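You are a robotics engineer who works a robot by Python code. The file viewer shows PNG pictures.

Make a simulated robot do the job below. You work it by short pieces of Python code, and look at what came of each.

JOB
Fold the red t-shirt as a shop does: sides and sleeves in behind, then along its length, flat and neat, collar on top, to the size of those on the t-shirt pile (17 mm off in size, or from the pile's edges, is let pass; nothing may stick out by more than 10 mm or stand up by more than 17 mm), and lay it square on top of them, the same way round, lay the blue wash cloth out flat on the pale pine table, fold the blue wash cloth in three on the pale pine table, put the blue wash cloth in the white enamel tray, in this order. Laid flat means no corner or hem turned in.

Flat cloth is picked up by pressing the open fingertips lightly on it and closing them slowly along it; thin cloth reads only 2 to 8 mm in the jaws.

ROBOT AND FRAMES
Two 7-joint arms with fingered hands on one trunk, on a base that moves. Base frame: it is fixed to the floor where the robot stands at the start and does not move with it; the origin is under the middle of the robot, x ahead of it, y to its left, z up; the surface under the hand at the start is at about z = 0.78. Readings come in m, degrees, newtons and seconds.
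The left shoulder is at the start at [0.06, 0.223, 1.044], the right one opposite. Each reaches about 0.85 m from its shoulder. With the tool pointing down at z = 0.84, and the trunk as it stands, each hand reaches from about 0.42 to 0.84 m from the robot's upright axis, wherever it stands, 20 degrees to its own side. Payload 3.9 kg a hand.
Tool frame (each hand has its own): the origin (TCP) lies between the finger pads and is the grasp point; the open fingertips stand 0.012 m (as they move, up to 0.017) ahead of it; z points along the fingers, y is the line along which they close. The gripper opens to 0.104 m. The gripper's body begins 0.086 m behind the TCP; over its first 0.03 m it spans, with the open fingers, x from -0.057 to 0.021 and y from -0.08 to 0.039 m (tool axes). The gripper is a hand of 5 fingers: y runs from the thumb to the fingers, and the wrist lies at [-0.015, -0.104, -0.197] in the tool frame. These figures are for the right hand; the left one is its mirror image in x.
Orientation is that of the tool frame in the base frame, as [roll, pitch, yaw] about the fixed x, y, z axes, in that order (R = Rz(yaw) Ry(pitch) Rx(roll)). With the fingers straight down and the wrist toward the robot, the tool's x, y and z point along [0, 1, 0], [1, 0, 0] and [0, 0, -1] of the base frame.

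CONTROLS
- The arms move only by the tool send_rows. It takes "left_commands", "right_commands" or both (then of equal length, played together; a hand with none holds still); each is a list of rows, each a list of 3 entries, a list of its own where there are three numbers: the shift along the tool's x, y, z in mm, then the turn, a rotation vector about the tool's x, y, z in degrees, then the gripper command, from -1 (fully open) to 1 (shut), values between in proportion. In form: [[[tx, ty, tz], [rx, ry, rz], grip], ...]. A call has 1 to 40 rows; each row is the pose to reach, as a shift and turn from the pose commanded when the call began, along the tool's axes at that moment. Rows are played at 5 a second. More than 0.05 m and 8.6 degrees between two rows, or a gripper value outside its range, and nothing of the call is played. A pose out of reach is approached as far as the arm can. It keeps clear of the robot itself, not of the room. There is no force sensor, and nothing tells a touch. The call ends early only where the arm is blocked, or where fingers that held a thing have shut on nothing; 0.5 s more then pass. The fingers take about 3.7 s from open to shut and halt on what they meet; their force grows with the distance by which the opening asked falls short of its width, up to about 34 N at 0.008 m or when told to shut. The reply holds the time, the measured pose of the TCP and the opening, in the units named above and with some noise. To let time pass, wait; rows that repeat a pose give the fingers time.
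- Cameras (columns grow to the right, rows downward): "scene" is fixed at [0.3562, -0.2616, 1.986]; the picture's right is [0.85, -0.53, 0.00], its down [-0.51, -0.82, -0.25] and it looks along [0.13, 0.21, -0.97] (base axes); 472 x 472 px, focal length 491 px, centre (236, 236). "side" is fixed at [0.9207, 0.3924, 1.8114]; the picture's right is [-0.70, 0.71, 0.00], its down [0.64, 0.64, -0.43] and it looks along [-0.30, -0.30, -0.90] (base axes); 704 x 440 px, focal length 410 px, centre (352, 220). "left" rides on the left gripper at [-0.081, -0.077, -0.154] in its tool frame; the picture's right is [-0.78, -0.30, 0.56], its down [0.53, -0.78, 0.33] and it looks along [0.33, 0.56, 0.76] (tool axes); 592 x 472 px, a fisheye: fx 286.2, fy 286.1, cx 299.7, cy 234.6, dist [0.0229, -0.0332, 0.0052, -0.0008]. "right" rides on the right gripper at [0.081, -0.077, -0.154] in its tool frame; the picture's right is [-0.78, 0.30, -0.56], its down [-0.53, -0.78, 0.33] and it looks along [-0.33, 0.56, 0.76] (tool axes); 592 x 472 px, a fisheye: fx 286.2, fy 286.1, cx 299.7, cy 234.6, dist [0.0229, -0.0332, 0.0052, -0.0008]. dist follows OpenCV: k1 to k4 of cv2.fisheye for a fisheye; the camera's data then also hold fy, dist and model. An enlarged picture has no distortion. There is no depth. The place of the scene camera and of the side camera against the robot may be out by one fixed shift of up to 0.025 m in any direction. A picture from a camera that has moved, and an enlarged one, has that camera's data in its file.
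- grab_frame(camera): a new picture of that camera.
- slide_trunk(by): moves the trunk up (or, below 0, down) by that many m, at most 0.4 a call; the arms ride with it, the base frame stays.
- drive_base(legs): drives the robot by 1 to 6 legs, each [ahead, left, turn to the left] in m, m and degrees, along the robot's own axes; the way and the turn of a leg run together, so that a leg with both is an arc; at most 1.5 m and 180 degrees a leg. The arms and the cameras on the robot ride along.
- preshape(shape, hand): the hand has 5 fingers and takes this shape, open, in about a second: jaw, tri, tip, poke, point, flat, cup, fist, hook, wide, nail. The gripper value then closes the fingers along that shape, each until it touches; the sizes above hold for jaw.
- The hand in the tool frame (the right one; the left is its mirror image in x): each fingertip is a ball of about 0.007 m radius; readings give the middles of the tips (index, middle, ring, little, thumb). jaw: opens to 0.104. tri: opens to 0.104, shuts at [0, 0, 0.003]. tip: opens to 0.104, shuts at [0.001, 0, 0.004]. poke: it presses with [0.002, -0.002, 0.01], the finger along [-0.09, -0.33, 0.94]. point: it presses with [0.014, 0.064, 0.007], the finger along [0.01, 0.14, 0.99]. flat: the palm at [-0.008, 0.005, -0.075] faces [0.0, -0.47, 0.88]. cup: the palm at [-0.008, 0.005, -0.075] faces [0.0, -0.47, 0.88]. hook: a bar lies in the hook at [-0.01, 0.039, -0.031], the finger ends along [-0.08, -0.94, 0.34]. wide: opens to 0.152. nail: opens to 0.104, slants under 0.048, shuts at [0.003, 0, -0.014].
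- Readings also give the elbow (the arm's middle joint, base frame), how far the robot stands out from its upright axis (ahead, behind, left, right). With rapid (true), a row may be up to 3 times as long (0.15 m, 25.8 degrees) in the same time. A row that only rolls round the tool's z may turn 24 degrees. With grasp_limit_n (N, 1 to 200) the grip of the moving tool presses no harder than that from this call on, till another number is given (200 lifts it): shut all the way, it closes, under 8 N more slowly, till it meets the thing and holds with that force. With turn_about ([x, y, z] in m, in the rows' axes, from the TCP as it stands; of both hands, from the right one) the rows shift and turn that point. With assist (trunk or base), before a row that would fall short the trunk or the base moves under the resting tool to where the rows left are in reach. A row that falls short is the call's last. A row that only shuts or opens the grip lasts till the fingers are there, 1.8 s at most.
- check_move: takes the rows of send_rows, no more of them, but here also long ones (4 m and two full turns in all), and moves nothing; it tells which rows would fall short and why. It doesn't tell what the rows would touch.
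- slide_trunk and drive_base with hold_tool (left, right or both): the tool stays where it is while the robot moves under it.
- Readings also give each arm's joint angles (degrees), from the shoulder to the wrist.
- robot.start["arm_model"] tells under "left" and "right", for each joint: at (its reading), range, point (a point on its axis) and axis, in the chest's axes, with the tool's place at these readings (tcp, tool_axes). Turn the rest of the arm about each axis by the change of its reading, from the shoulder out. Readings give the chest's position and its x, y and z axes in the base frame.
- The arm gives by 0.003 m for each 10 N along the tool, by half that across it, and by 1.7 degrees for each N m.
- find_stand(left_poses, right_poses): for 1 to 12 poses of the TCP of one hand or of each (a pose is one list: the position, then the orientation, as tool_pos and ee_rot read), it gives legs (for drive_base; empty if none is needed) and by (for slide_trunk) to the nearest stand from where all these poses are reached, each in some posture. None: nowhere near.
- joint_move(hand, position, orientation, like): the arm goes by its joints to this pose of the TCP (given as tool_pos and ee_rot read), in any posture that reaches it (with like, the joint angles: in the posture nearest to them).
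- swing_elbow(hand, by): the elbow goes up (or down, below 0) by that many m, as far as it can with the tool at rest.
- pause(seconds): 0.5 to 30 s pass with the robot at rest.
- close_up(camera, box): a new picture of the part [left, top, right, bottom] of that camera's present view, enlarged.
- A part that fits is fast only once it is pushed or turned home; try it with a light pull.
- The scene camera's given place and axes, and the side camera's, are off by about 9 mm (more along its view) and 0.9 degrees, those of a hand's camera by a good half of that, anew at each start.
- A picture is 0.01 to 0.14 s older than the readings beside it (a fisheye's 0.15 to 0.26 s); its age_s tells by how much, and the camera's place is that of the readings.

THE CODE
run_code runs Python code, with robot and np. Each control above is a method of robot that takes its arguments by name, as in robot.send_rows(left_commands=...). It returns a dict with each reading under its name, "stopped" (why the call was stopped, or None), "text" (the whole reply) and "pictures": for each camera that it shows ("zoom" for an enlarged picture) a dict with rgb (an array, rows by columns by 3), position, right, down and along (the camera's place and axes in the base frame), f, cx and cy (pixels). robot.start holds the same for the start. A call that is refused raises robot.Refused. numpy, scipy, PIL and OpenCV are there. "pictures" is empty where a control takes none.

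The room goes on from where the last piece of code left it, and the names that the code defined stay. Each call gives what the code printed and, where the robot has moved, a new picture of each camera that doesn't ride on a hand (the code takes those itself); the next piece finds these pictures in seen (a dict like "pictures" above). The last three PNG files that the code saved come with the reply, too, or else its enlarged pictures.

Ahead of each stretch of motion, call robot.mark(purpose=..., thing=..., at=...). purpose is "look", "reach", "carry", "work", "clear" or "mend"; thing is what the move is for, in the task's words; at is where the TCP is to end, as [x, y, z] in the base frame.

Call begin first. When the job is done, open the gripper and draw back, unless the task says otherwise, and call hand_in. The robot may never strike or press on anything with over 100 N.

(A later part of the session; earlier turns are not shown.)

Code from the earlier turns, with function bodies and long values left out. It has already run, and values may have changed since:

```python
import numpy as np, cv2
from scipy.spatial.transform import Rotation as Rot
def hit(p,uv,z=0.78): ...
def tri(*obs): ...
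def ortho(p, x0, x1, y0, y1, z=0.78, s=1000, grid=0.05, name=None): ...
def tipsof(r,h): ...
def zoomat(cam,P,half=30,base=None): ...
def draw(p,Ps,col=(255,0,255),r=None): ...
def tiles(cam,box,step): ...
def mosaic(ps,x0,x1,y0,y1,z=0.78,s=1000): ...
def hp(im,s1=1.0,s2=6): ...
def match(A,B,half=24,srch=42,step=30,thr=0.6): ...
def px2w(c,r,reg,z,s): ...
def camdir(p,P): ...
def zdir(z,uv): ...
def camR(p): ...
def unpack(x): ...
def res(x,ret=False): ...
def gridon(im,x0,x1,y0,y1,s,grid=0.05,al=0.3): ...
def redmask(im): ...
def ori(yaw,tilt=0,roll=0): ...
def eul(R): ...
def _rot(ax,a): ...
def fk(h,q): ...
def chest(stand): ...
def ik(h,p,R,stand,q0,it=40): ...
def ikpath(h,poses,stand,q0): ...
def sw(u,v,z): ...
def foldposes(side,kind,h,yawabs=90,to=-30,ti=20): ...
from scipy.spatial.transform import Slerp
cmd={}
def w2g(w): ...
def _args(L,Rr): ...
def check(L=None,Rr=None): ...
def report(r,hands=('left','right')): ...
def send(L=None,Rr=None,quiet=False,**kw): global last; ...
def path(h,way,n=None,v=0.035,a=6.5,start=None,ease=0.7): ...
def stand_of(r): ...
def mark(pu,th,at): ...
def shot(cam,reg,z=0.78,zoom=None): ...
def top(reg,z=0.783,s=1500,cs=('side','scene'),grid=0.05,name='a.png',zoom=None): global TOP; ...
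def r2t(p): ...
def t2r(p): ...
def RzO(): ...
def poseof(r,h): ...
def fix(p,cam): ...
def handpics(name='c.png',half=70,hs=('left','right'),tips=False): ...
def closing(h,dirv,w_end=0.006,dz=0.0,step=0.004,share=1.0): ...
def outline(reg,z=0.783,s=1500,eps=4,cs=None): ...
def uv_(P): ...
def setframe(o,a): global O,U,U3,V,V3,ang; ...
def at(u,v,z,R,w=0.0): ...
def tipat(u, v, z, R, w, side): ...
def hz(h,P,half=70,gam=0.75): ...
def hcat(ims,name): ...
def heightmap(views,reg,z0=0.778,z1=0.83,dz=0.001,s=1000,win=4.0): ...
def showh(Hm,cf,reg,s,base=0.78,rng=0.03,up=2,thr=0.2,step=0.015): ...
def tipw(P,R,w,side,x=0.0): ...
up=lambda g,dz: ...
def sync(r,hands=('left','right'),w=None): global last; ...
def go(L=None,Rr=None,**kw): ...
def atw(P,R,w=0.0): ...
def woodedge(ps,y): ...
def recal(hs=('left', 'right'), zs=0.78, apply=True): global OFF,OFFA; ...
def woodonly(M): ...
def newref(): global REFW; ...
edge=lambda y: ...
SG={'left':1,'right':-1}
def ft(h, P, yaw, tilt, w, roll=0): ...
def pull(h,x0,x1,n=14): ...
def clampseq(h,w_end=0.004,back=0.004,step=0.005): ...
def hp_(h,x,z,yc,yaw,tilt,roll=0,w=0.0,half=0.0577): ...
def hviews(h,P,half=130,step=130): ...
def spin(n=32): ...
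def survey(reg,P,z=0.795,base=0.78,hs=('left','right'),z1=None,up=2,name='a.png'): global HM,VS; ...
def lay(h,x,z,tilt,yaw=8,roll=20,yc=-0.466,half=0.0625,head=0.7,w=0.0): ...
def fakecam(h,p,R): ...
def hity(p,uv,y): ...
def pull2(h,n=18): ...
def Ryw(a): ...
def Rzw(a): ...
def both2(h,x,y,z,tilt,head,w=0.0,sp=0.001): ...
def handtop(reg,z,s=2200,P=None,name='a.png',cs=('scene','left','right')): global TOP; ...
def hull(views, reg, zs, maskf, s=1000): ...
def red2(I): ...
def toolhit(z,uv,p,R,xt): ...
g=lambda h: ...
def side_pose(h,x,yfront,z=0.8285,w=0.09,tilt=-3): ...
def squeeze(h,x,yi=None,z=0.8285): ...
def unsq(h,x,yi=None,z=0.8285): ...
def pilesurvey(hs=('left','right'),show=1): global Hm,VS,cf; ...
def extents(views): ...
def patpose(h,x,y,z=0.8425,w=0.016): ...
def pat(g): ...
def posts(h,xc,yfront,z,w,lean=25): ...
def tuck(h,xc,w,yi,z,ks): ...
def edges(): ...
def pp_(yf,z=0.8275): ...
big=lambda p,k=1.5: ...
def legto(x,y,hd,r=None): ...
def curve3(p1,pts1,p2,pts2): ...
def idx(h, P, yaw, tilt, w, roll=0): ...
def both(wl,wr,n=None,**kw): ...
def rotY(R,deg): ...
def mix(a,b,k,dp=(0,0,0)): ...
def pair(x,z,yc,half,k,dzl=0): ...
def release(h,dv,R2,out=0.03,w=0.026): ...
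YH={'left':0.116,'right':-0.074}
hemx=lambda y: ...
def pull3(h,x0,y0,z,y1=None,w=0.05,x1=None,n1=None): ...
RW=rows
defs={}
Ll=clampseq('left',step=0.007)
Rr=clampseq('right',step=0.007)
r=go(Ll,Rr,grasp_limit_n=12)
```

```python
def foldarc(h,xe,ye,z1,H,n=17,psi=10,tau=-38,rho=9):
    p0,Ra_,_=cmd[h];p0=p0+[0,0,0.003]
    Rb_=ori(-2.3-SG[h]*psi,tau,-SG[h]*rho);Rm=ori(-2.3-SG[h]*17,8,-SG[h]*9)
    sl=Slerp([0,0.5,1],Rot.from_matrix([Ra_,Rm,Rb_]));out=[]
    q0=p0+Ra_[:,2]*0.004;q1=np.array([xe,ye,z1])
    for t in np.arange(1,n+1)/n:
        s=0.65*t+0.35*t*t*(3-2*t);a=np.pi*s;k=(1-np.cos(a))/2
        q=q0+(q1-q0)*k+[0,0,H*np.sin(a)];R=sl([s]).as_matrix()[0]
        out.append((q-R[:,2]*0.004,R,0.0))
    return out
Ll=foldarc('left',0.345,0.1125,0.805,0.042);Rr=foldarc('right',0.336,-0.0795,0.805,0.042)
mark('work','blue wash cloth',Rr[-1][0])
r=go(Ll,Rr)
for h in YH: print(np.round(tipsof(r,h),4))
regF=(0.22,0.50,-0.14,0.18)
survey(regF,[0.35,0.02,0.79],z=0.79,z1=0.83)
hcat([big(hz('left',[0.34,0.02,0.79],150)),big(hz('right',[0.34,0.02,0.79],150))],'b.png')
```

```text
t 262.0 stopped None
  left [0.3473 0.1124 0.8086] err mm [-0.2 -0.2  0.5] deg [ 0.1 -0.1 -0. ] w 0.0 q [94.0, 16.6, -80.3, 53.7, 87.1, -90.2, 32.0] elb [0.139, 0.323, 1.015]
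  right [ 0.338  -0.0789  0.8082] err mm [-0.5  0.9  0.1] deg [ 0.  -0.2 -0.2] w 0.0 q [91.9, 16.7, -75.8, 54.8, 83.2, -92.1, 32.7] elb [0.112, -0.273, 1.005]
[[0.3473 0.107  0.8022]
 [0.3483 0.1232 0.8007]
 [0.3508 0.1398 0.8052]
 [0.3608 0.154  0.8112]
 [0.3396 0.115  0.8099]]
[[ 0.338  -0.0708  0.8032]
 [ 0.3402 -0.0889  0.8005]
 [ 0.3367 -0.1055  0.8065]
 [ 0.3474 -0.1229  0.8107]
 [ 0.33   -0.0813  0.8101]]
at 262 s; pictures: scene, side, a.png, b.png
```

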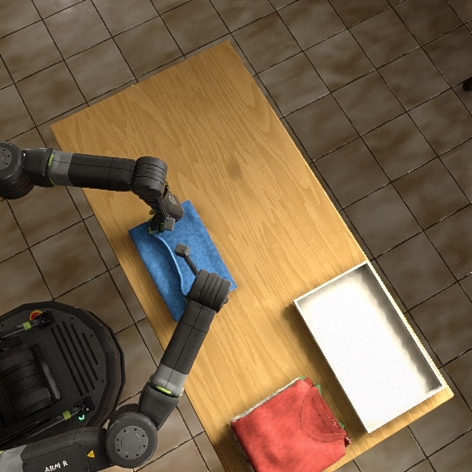

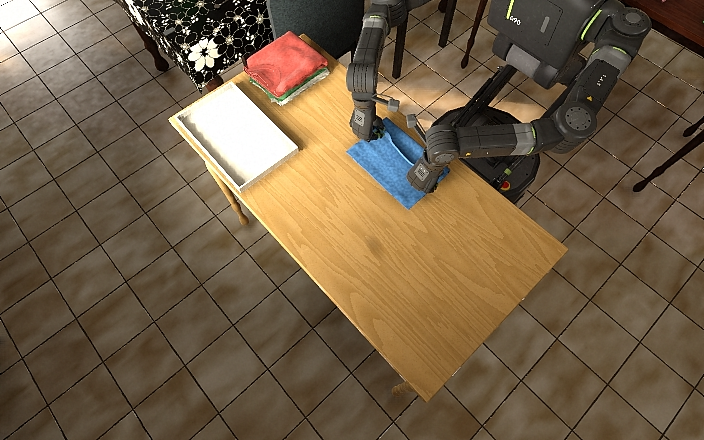

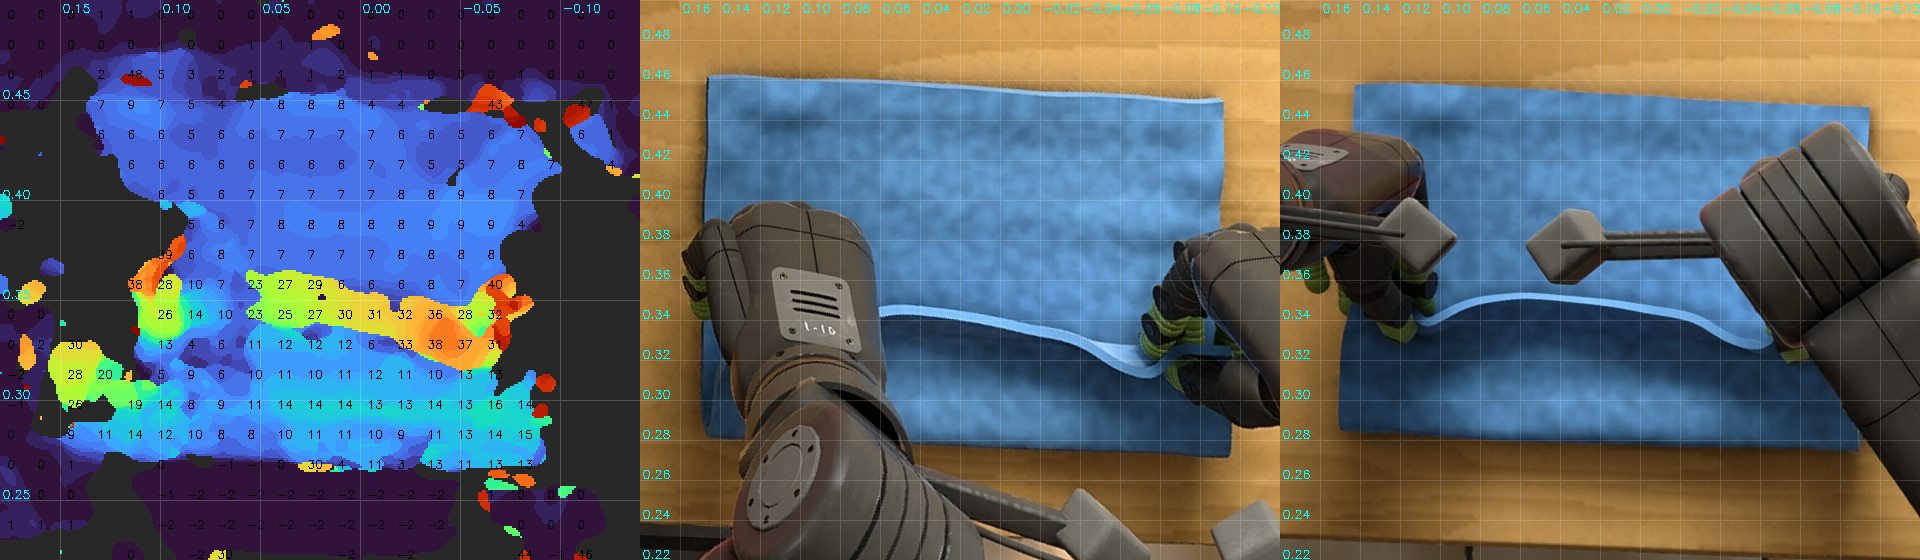

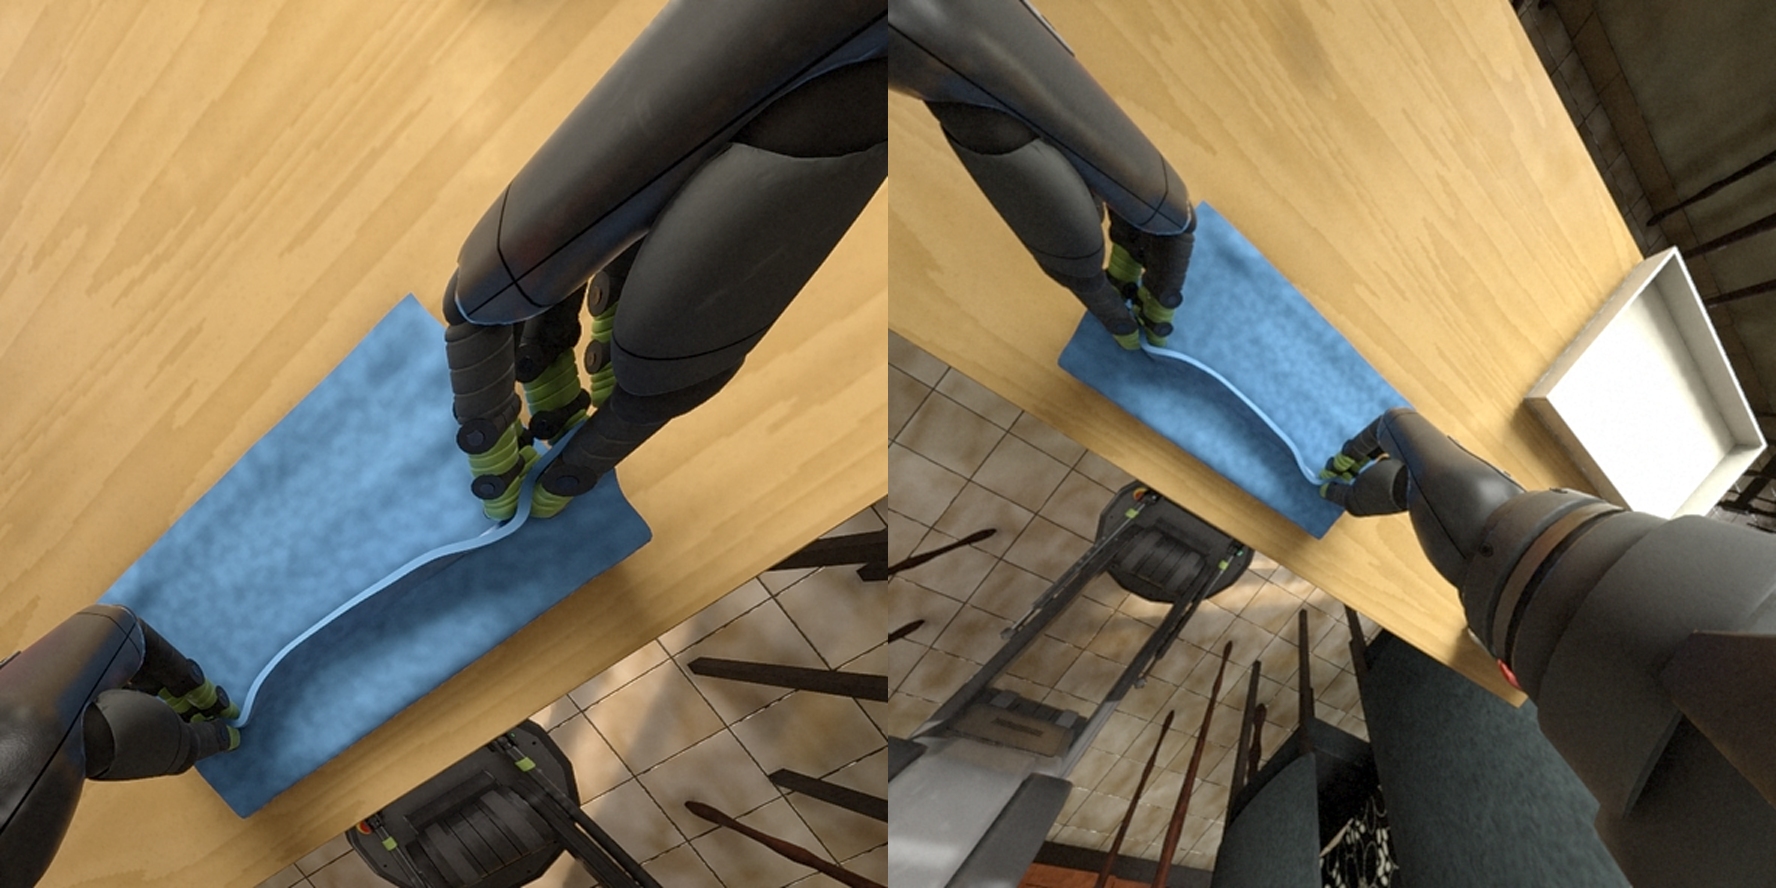

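```python
def laydown(h,dx=0.009,dz=-0.004,zt=0.7975,go_x=0.042):
    p,R,_=cmd[h];g1=(p+[dx,0,dz],R,0.0);o=path(h,[g1],n=3)
    for ww in (0.011,0.018): o.append((g1[0]-R[:,1]*(ww-0.003)/2,R,ww))
    Th=o[-1][0]+R@np.array([0,-0.016,0.0035])
    Ra_=ori(-2.3-SG[h]*16,-22,-SG[h]*8);Rb_=ori(-2.3-SG[h]*22,-6,-SG[h]*8)
    w1=tipw([Th[0]+go_x*0.45,Th[1],zt+0.005],Ra_,0.02,-1);w2=tipw([Th[0]+go_x,Th[1],zt],Rb_,0.022,-1)
    w3=tipw([Th[0]+go_x+0.004,Th[1],zt+0.03],ori(-2.3-SG[h]*30,-6,-SG[h]*5),0.032,-1)
    return o+path(h,[w1,w2,w3],n=9,start=o[-1],a=7)
Ll=laydown('left');Rr=laydown('right')
for p,R,w in Ll: print((p+R@[0,-w/2-0.007,0.0035]).round(4),(p+R@[0.011,w/2+0.007,0.004]).round(4),(p+R@[0.028,w/2+0.007,0.0]).round(4))
check(Ll,Rr)
```

```text
[0.3427 0.1137 0.8085] [0.3544 0.1222 0.7981] [0.3589 0.139  0.7991]
[0.3462 0.1137 0.8069] [0.3579 0.1222 0.7966] [0.3624 0.139  0.7976]
[0.3489 0.1137 0.8057] [0.3607 0.1222 0.7953] [0.3652 0.139  0.7964]
[0.3416 0.1153 0.8115] [0.3618 0.1219 0.7944] [0.3663 0.1388 0.7954]
[0.3362 0.1165 0.8159] [0.3618 0.1219 0.7944] [0.3663 0.1388 0.7954]
[0.3388 0.1164 0.8132] [0.3656 0.1212 0.7926] [0.3703 0.138  0.7937]
[0.3439 0.1164 0.8086] [0.3728 0.1199 0.7898] [0.378  0.1365 0.7909]
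[0.3502 0.1164 0.8044] [0.3813 0.1183 0.7879] [0.387  0.1347 0.7892]
[0.357  0.1165 0.8021] [0.3901 0.1166 0.7881] [0.3962 0.1329 0.7896]
[0.3651 0.1167 0.8004] [0.3998 0.115  0.7892] [0.4064 0.1311 0.7907]
[0.3732 0.1167 0.7988] [0.4092 0.1133 0.7906] [0.4162 0.1292 0.7921]
[0.379  0.1168 0.7986] [0.4171 0.1106 0.7928] [0.4248 0.1262 0.7945]
[0.3813 0.1167 0.8153] [0.4237 0.1049 0.8093] [0.4325 0.1198 0.8115]
[0.3822 0.1165 0.8275] [0.4266 0.1013 0.8212] [0.436  0.1158 0.8237]
every row is in reach
left fingertips at the last pose, as now bent (base frame): [[0.401, 0.097, 0.824], [0.409, 0.112, 0.822], [0.415, 0.127, 0.827], [0.426, 0.139, 0.837], [0.394, 0.108, 0.826]]
right fingertips at the last pose, as now bent (base frame): [[0.39, -0.064, 0.824], [0.4, -0.079, 0.823], [0.401, -0.097, 0.827], [0.413, -0.11, 0.837], [0.384, -0.076, 0.826]]
at 262 s; pictures: scene, side
```

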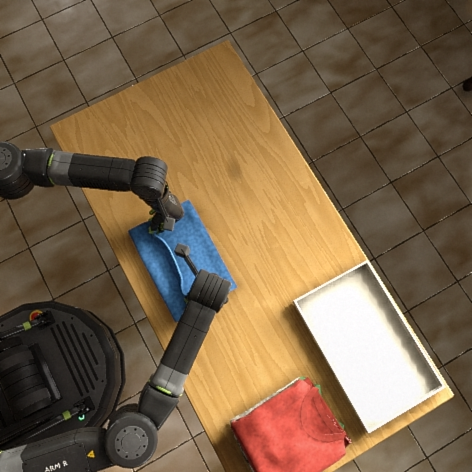

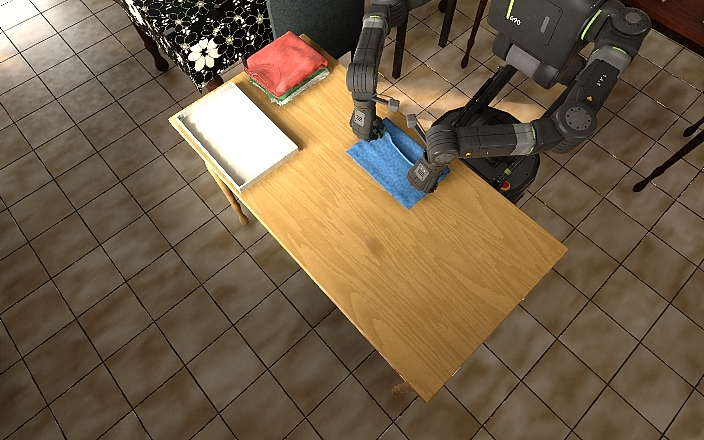

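```python
def laydown(h,dx=0.009,dz=-0.003,zf=0.7965,go_x=0.052,tau=(-38,-20,-3)):
    p,R,_=cmd[h];g1=(p+[dx,0,dz],R,0.0);o=path(h,[g1],n=3)
    for ww in (0.011,0.016): o.append((g1[0]-R[:,1]*(ww-0.003)/2,R,ww))
    xm=-SG[h]*-0.011
    F=o[-1][0]+R@np.array([xm,0.015,0.0035]);zf=max(zf,F[2])
    ws=[tipw([F[0]+go_x*0.4,F[1],zf],ori(-2.3-SG[h]*13,tau[1],-SG[h]*6),0.016,1,xm),
        tipw([F[0]+go_x*0.75,F[1]-SG[h]*0.002,zf+0.0005],ori(-2.3-SG[h]*18,tau[2],-SG[h]*5),0.016,1,xm),
        tipw([F[0]+go_x,F[1]-SG[h]*0.003,zf+0.002],ori(-2.3-SG[h]*22,tau[2],-SG[h]*5),0.016,1,xm),
        tipw([F[0]+go_x+0.004,F[1]-SG[h]*0.008,zf+0.035],ori(-2.3-SG[h]*30,-6,-SG[h]*4),0.032,1,xm)]
    return o+path(h,ws,n=10,start=o[-1],a=7)
Ll=laydown('left');Rr=laydown('right')
for p,R,w in Ll: print((p+R@[0,-w/2-0.007,0.0035]).round(4),(p+R@[0.011,w/2+0.007,0.004]).round(4))
zmin=min((p+R@[0.011,w/2+0.007,0.004])[2] for p,R,w in Ll);assert zmin>0.794
mark('work','blue wash cloth',Rr[-1][0])
r=go(Ll,Rr)
survey(regF,[0.35,0.02,0.79],z=0.79,z1=0.83)
hcat([big(hz('left',[0.34,0.02,0.79],150)),big(hz('right',[0.34,0.02,0.79],150))],'b.png')
```

```text
[0.3427 0.1137 0.8088] [0.3544 0.1222 0.7984]
[0.3462 0.1137 0.8076] [0.3579 0.1222 0.7972]
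[0.3489 0.1137 0.8067] [0.3607 0.1222 0.7963]
[0.3416 0.1153 0.8125] [0.3618 0.1219 0.7954]
[0.3378 0.1161 0.8156] [0.3618 0.1219 0.7954]
[0.3398 0.1166 0.8146] [0.3648 0.122  0.7955]
[0.3436 0.1173 0.8128] [0.3701 0.1222 0.7956]
[0.3484 0.1182 0.8103] [0.3766 0.1222 0.7958]
[0.3533 0.1187 0.8078] [0.3829 0.1219 0.796 ]
[0.3575 0.1192 0.8049] [0.3881 0.1212 0.7959]
[0.3618 0.1196 0.8019] [0.3931 0.1206 0.7957]
[0.3687 0.12   0.7996] [0.4005 0.1199 0.7964]
[0.3813 0.1223 0.8031] [0.4153 0.1181 0.7997]
[0.3771 0.1264 0.8215] [0.4181 0.1154 0.8165]
[0.3737 0.1291 0.8371] [0.4181 0.1139 0.831 ]
t 265.5 stopped None
  left [0.3928 0.1167 0.8387] err mm [-0.7 -0.1  0.6] deg [0.2 0.1 0.1] w 0.0293 q [94.6, 30.0, -80.3, 76.4, 78.0, -64.9, 18.3] elb [0.117, 0.396, 1.02]
  right [ 0.3831 -0.0826  0.8383] err mm [-0.4 -0.1  0.2] deg [ 0.1  0.1 -0.1] w 0.0324 q [90.9, 29.0, -74.2, 76.8, 73.9, -68.2, 18.3] elb [0.085, -0.338, 1.003]
at 266 s; pictures: scene, side, a.png, b.png
```

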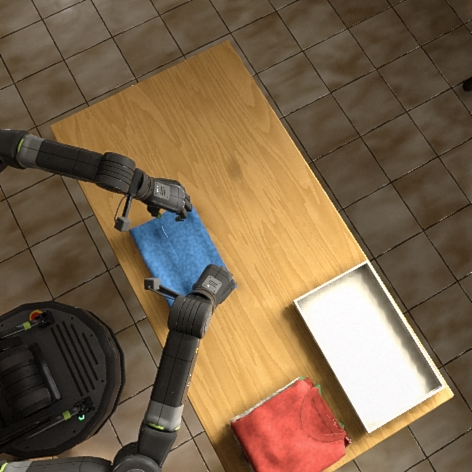

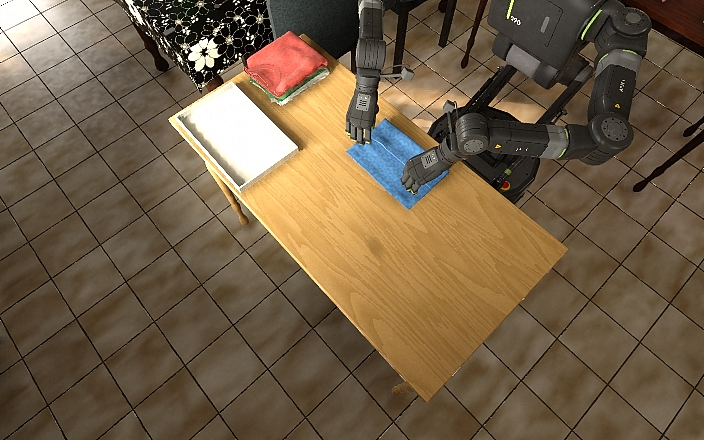

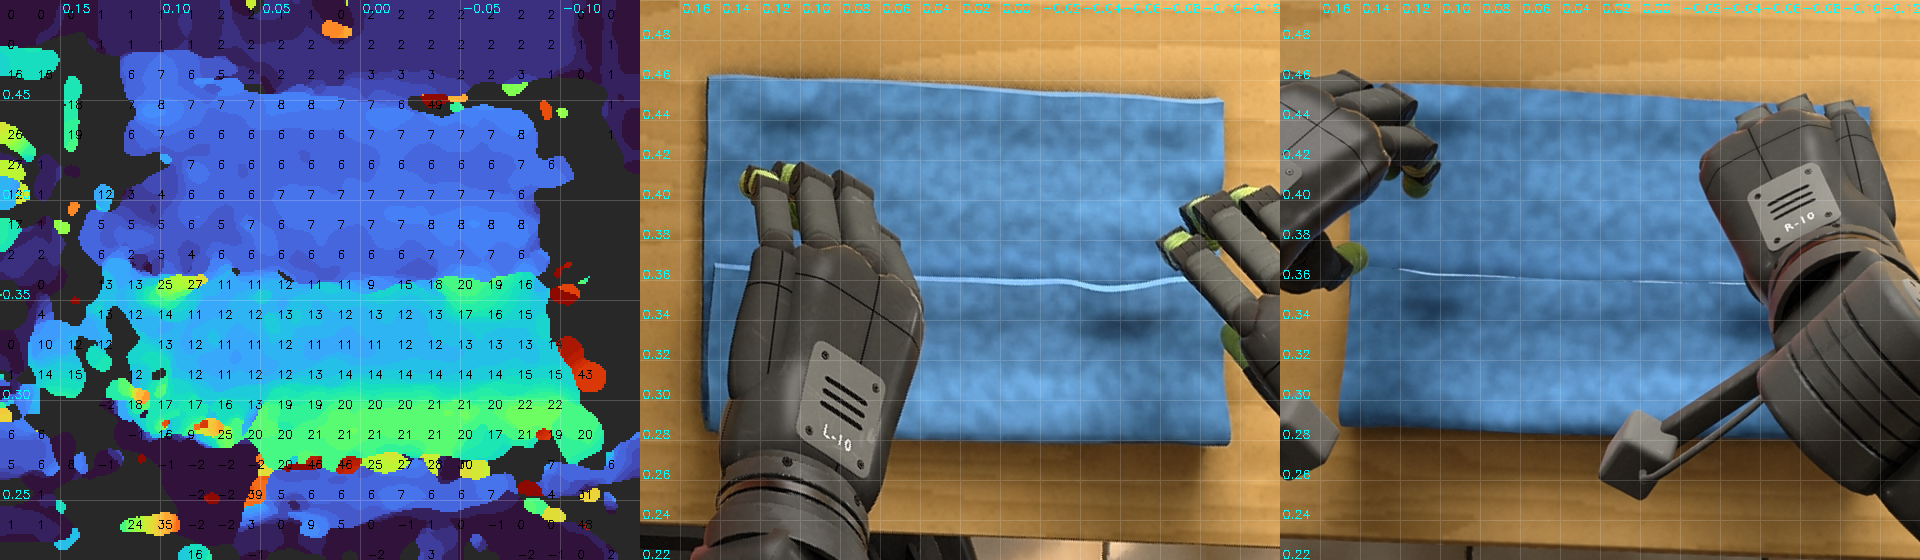

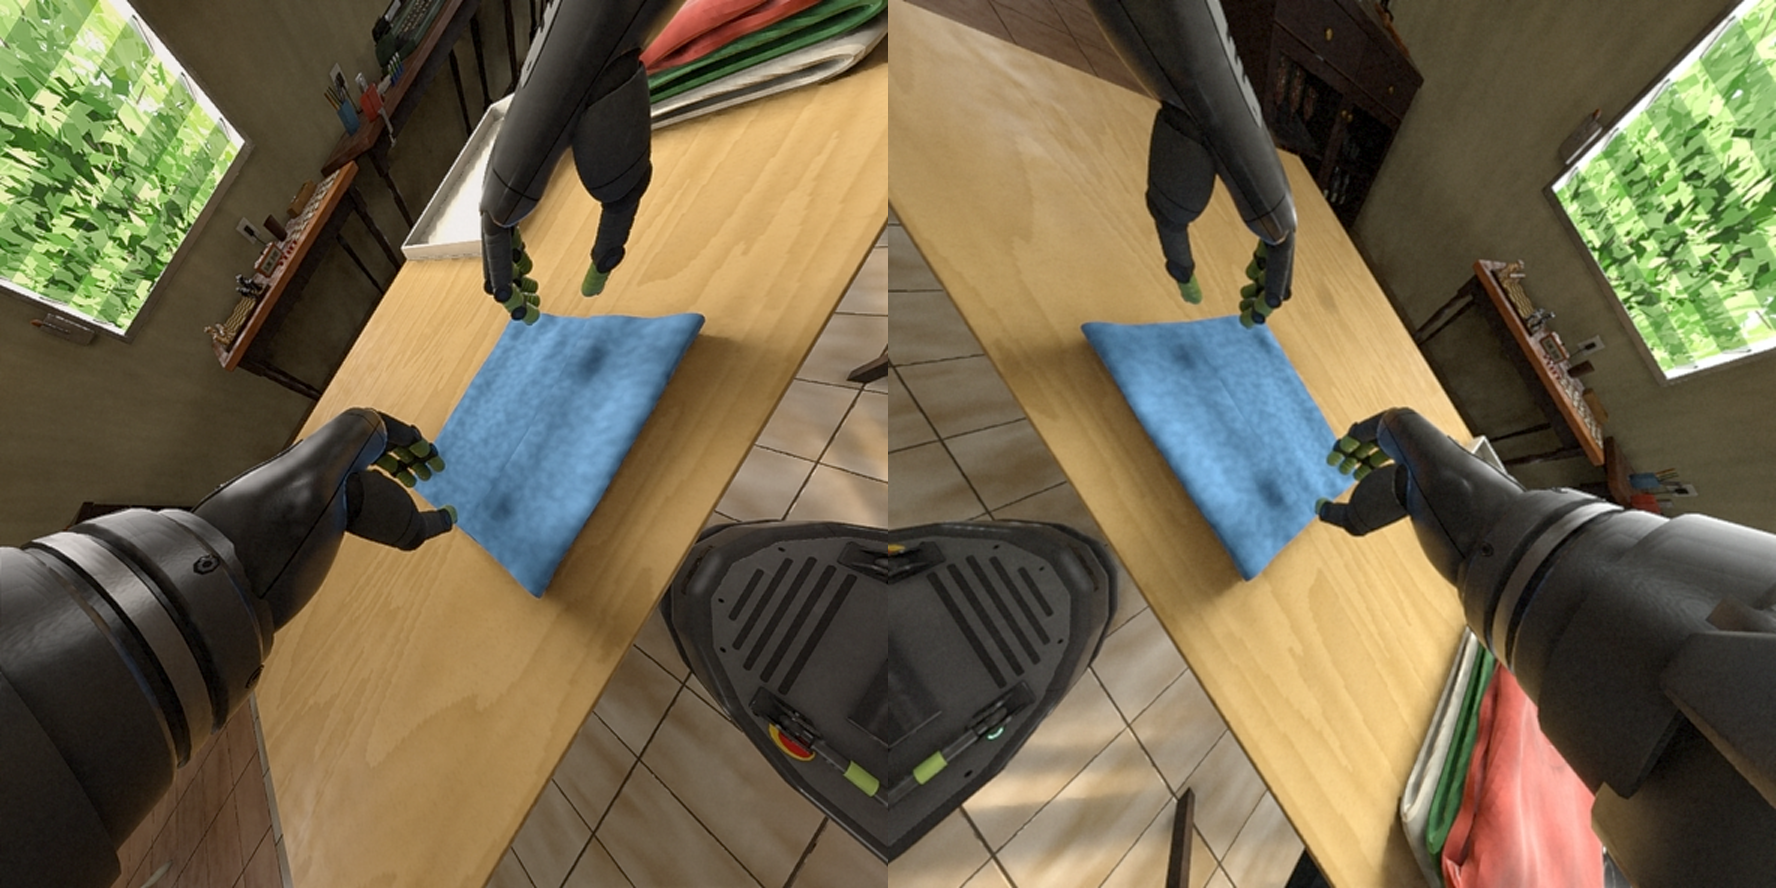

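```python
YH={'left':0.115,'right':-0.075};FX={'left':0.2865,'right':0.2805};ZP=0.7935;RW={}
for h in YH:
    x0=FX[h]+0.035
    g0=ft(h,[x0,YH[h],ZP],35,-6,0.056,3)
    RW[h]=path(h,[ft(h,[x0+0.012,YH[h],0.826],35,-6,0.056,3),up(g0,0.012),g0],n=8)+pull3(h,x0,YH[h],ZP,w=0.056,n1=4)
mark('work','blue wash cloth',RW['right'][-1][0])
r=go(RW['left'],RW['right'])
for h in YH: print(np.round(tipsof(r,h),4))
top((0.16,0.44,-0.15,0.19),0.787,2200,grid=0.02,zoom=100);handpics(half=80)
```

```text
t 271.1 stopped None
  left [0.2087 0.1218 0.7676] err mm [-0.3 -0.2  0.4] deg [-0.1 -0.2 -0. ] w 0.0569 q [34.1, 53.1, -73.6, 127.6, -60.4, -51.7, 100.4] elb [-0.079, 0.509, 0.854]
  right [ 0.2001 -0.0798  0.7677] err mm [-1.   0.3  0.5] deg [-0.1 -0.  -0.1] w 0.0569 q [27.3, 51.9, -65.8, 127.9, -60.1, -48.0, 97.2] elb [-0.14, -0.433, 0.841]
[[0.2283 0.1069 0.7938]
 [0.2343 0.1229 0.7945]
 [0.2392 0.1388 0.796 ]
 [0.2367 0.1561 0.8042]
 [0.1916 0.1288 0.7368]]
[[ 0.2219 -0.066   0.7939]
 [ 0.2258 -0.0831  0.7935]
 [ 0.2294 -0.0998  0.7968]
 [ 0.2255 -0.1166  0.8054]
 [ 0.1821 -0.0853  0.7369]]
at 271 s; pictures: scene, side, a.png, c.png
```

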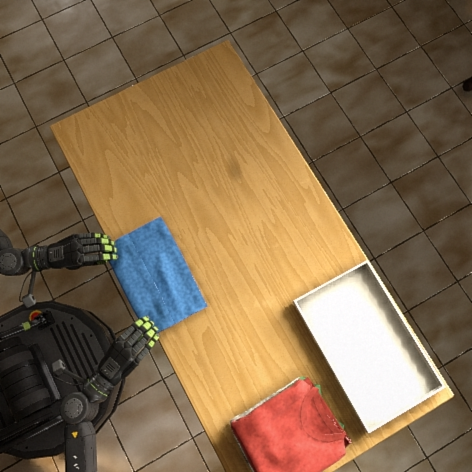

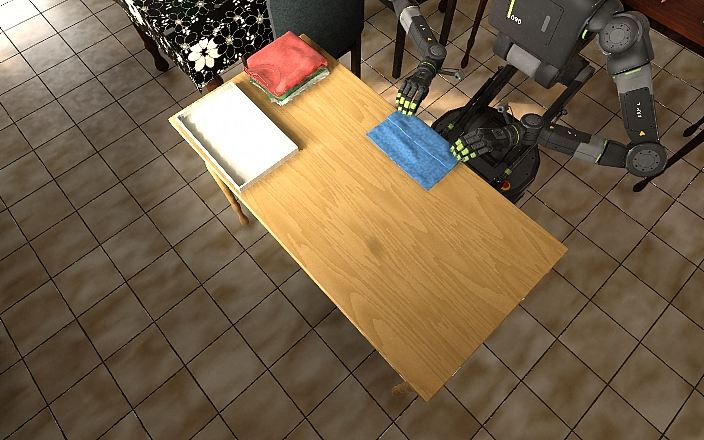

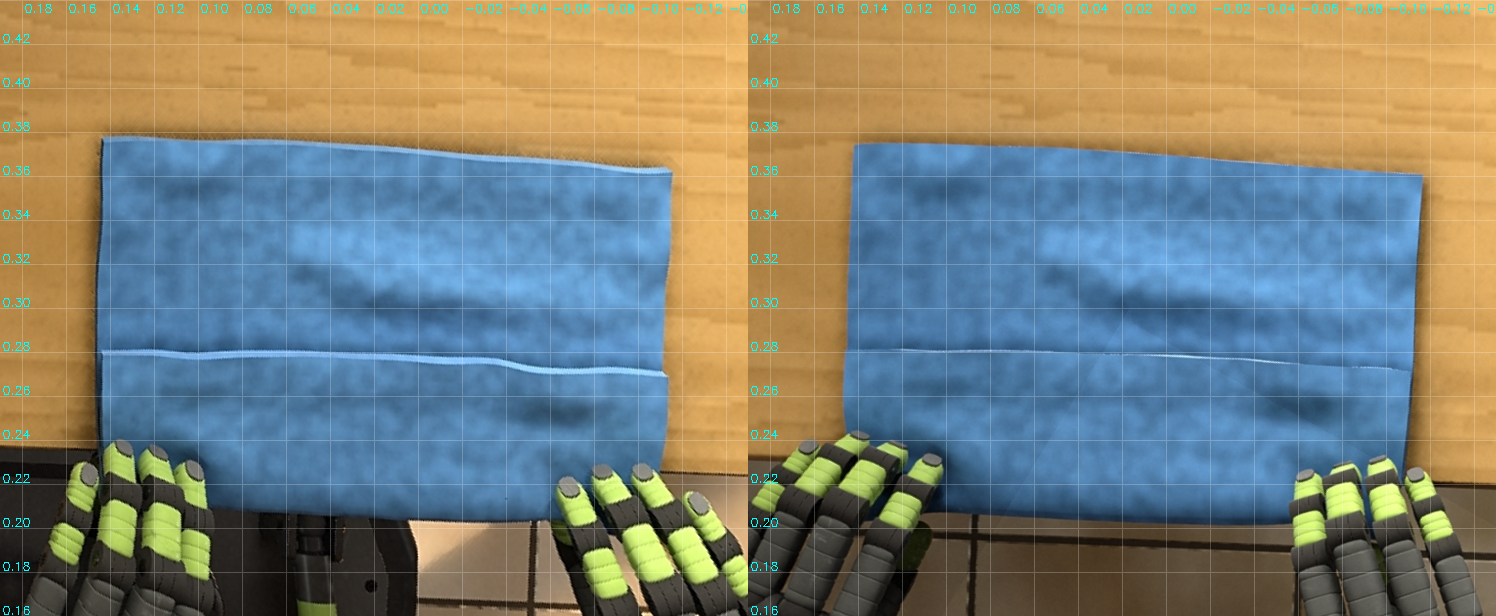

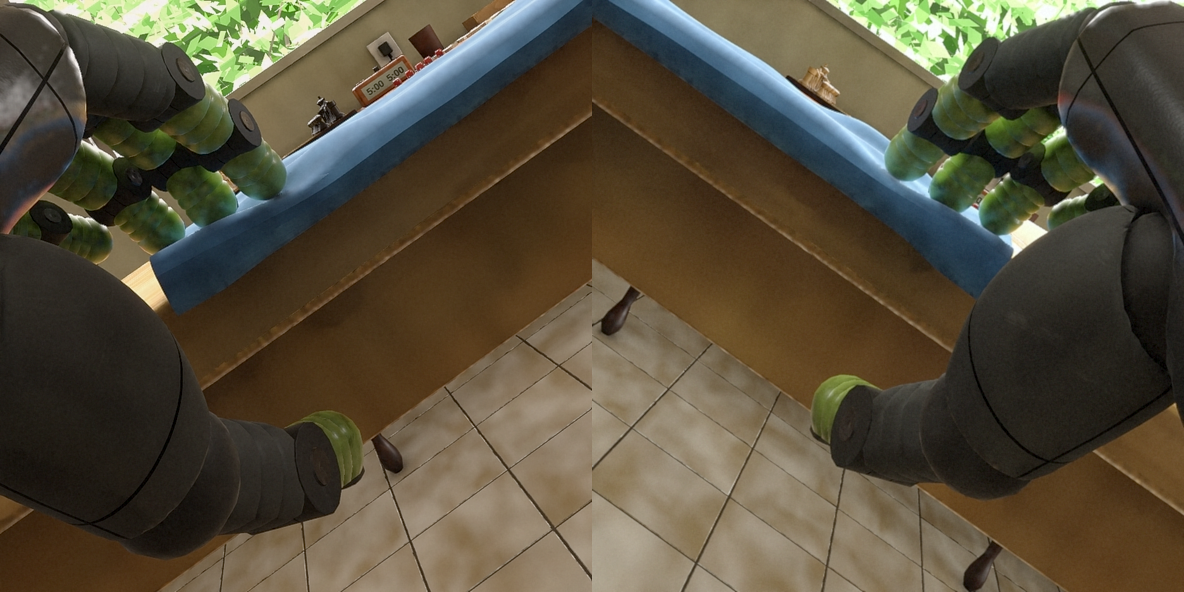

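```python
Ll=clampseq('left',w_end=0.006,back=0.005,step=0.0075);Rr=clampseq('right',w_end=0.006,back=0.005,step=0.0075);print(len(Ll))
mark('reach','blue wash cloth',Rr[-1][0])
r=go(Ll,Rr,grasp_limit_n=12)
for h in YH: print(np.round(tipsof(r,h),4),r[h+'_fingertips'])
top((0.16,0.44,-0.15,0.19),0.787,2200,grid=0.02,zoom=100);handpics(half=60)
```

```text
9
t 273.9 stopped None
  left [0.218  0.1159 0.7888] err mm [ 0.5 -0.2  1.3] deg [ 0.  -0.2 -0. ] w 0.0066 q [37.2, 52.6, -73.1, 129.4, -54.8, -52.0, 96.5] elb [-0.068, 0.506, 0.858]
  right [ 0.21   -0.0749  0.7886] err mm [-0.1  0.5  1.1] deg [-0.2 -0.2 -0.1] w 0.0035 q [31.0, 51.4, -66.1, 129.6, -54.4, -48.9, 93.1] elb [-0.126, -0.432, 0.845]
[[0.2241 0.1082 0.7946]
 [0.2316 0.1225 0.7947]
 [0.2332 0.1401 0.7929]
 [0.2291 0.1589 0.8012]
 [0.2155 0.1168 0.7809]] [[-0.0047, 0.0098, 0.0037], [0.0114, 0.0106, 0.0046], [0.0282, 0.0059, 0.0012], [0.0439, 0.006, -0.0127], [-0.0002, -0.0079, 0.0025]]
[[ 0.2164 -0.0668  0.7927]
 [ 0.2217 -0.0823  0.7938]
 [ 0.2224 -0.1002  0.792 ]
 [ 0.2164 -0.1166  0.7995]
 [ 0.2053 -0.0752  0.7803]] [[0.0056, 0.0084, 0.0046], [-0.0108, 0.0093, 0.0041], [-0.028, 0.0049, 0.0011], [-0.0416, 0.0045, -0.0121], [0.0012, -0.0094, 0.0012]]
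at 274 s; pictures: scene, side, a.png, c.png
```

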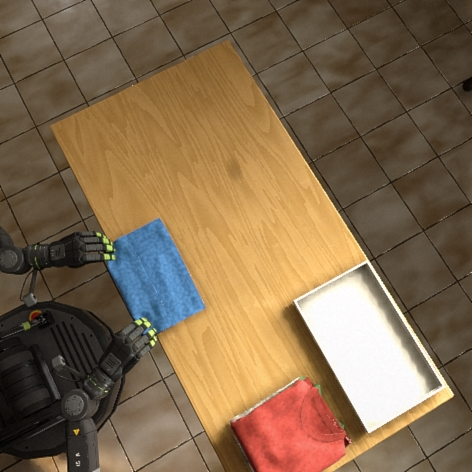

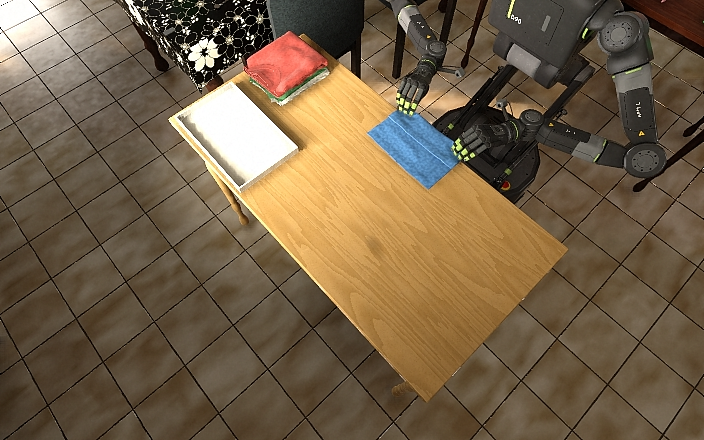

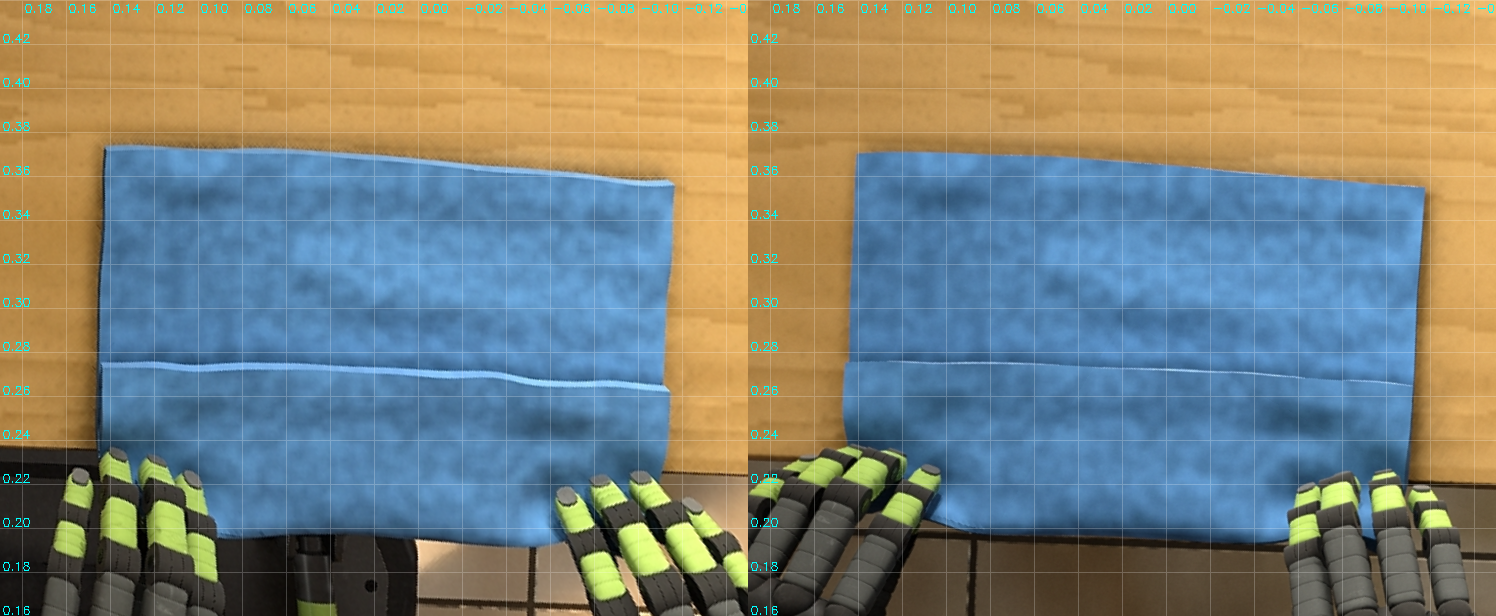

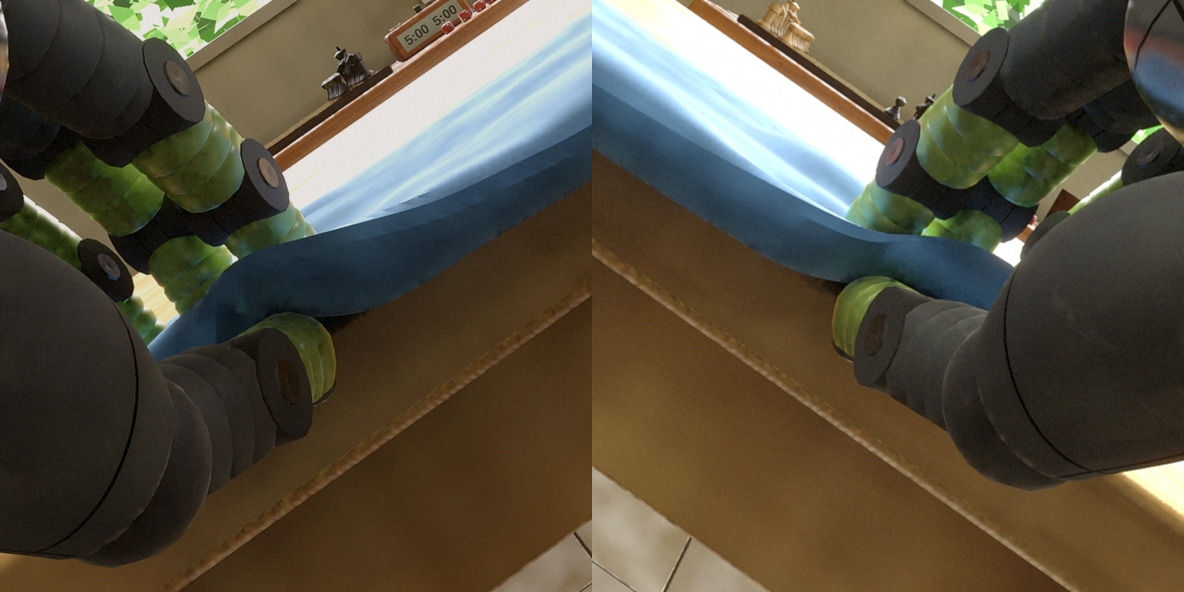

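```python
for h in YH: cmd[h]=(cmd[h][0]-[0,0,0.0015],cmd[h][1],0.0) if False else cmd[h]
Ll=foldarc('left',0.347,0.109,0.808,0.047);Rr=foldarc('right',0.336,-0.082,0.808,0.047)
mark('work','blue wash cloth',Rr[-1][0])
r=go(Ll,Rr)
for h in YH: print(np.round(tipsof(r,h),4))
regF=(0.22,0.42,-0.14,0.18)
survey(regF,[0.33,0.02,0.79],z=0.79,z1=0.84)
hcat([big(hz('left',[0.34,0.0,0.79],130)),big(hz('right',[0.34,0.04,0.79],130))],'b.png')
hcat([big(hz('side',[0.33,0.12,0.79],25)),big(hz('scene',[0.33,0.02,0.79],60),1.4)],'c.png')
```

```text
t 278.6 stopped None
  left [0.3496 0.109  0.8113] err mm [ 0.1 -0.   0.2] deg [-0.1 -0.1 -0.1] w 0.0035 q [91.5, 15.2, -73.4, 52.7, 81.4, -93.4, 31.3] elb [0.14, 0.316, 1.003]
  right [ 0.3387 -0.0818  0.811 ] err mm [ 0.2  0.5 -0.1] deg [ 0.2 -0.2 -0. ] w 0.0027 q [88.9, 16.0, -68.0, 54.9, 76.9, -95.8, 31.6] elb [0.111, -0.27, 0.99]
[[0.3515 0.1019 0.8057]
 [0.3547 0.1181 0.8027]
 [0.3556 0.1365 0.8059]
 [0.3649 0.1504 0.8129]
 [0.3401 0.1103 0.8143]]
[[ 0.3421 -0.0746  0.8045]
 [ 0.3429 -0.0918  0.8037]
 [ 0.3407 -0.1098  0.8069]
 [ 0.3499 -0.1242  0.813 ]
 [ 0.3297 -0.0817  0.8141]]
at 279 s; pictures: scene, side, a.png, b.png, c.png
```

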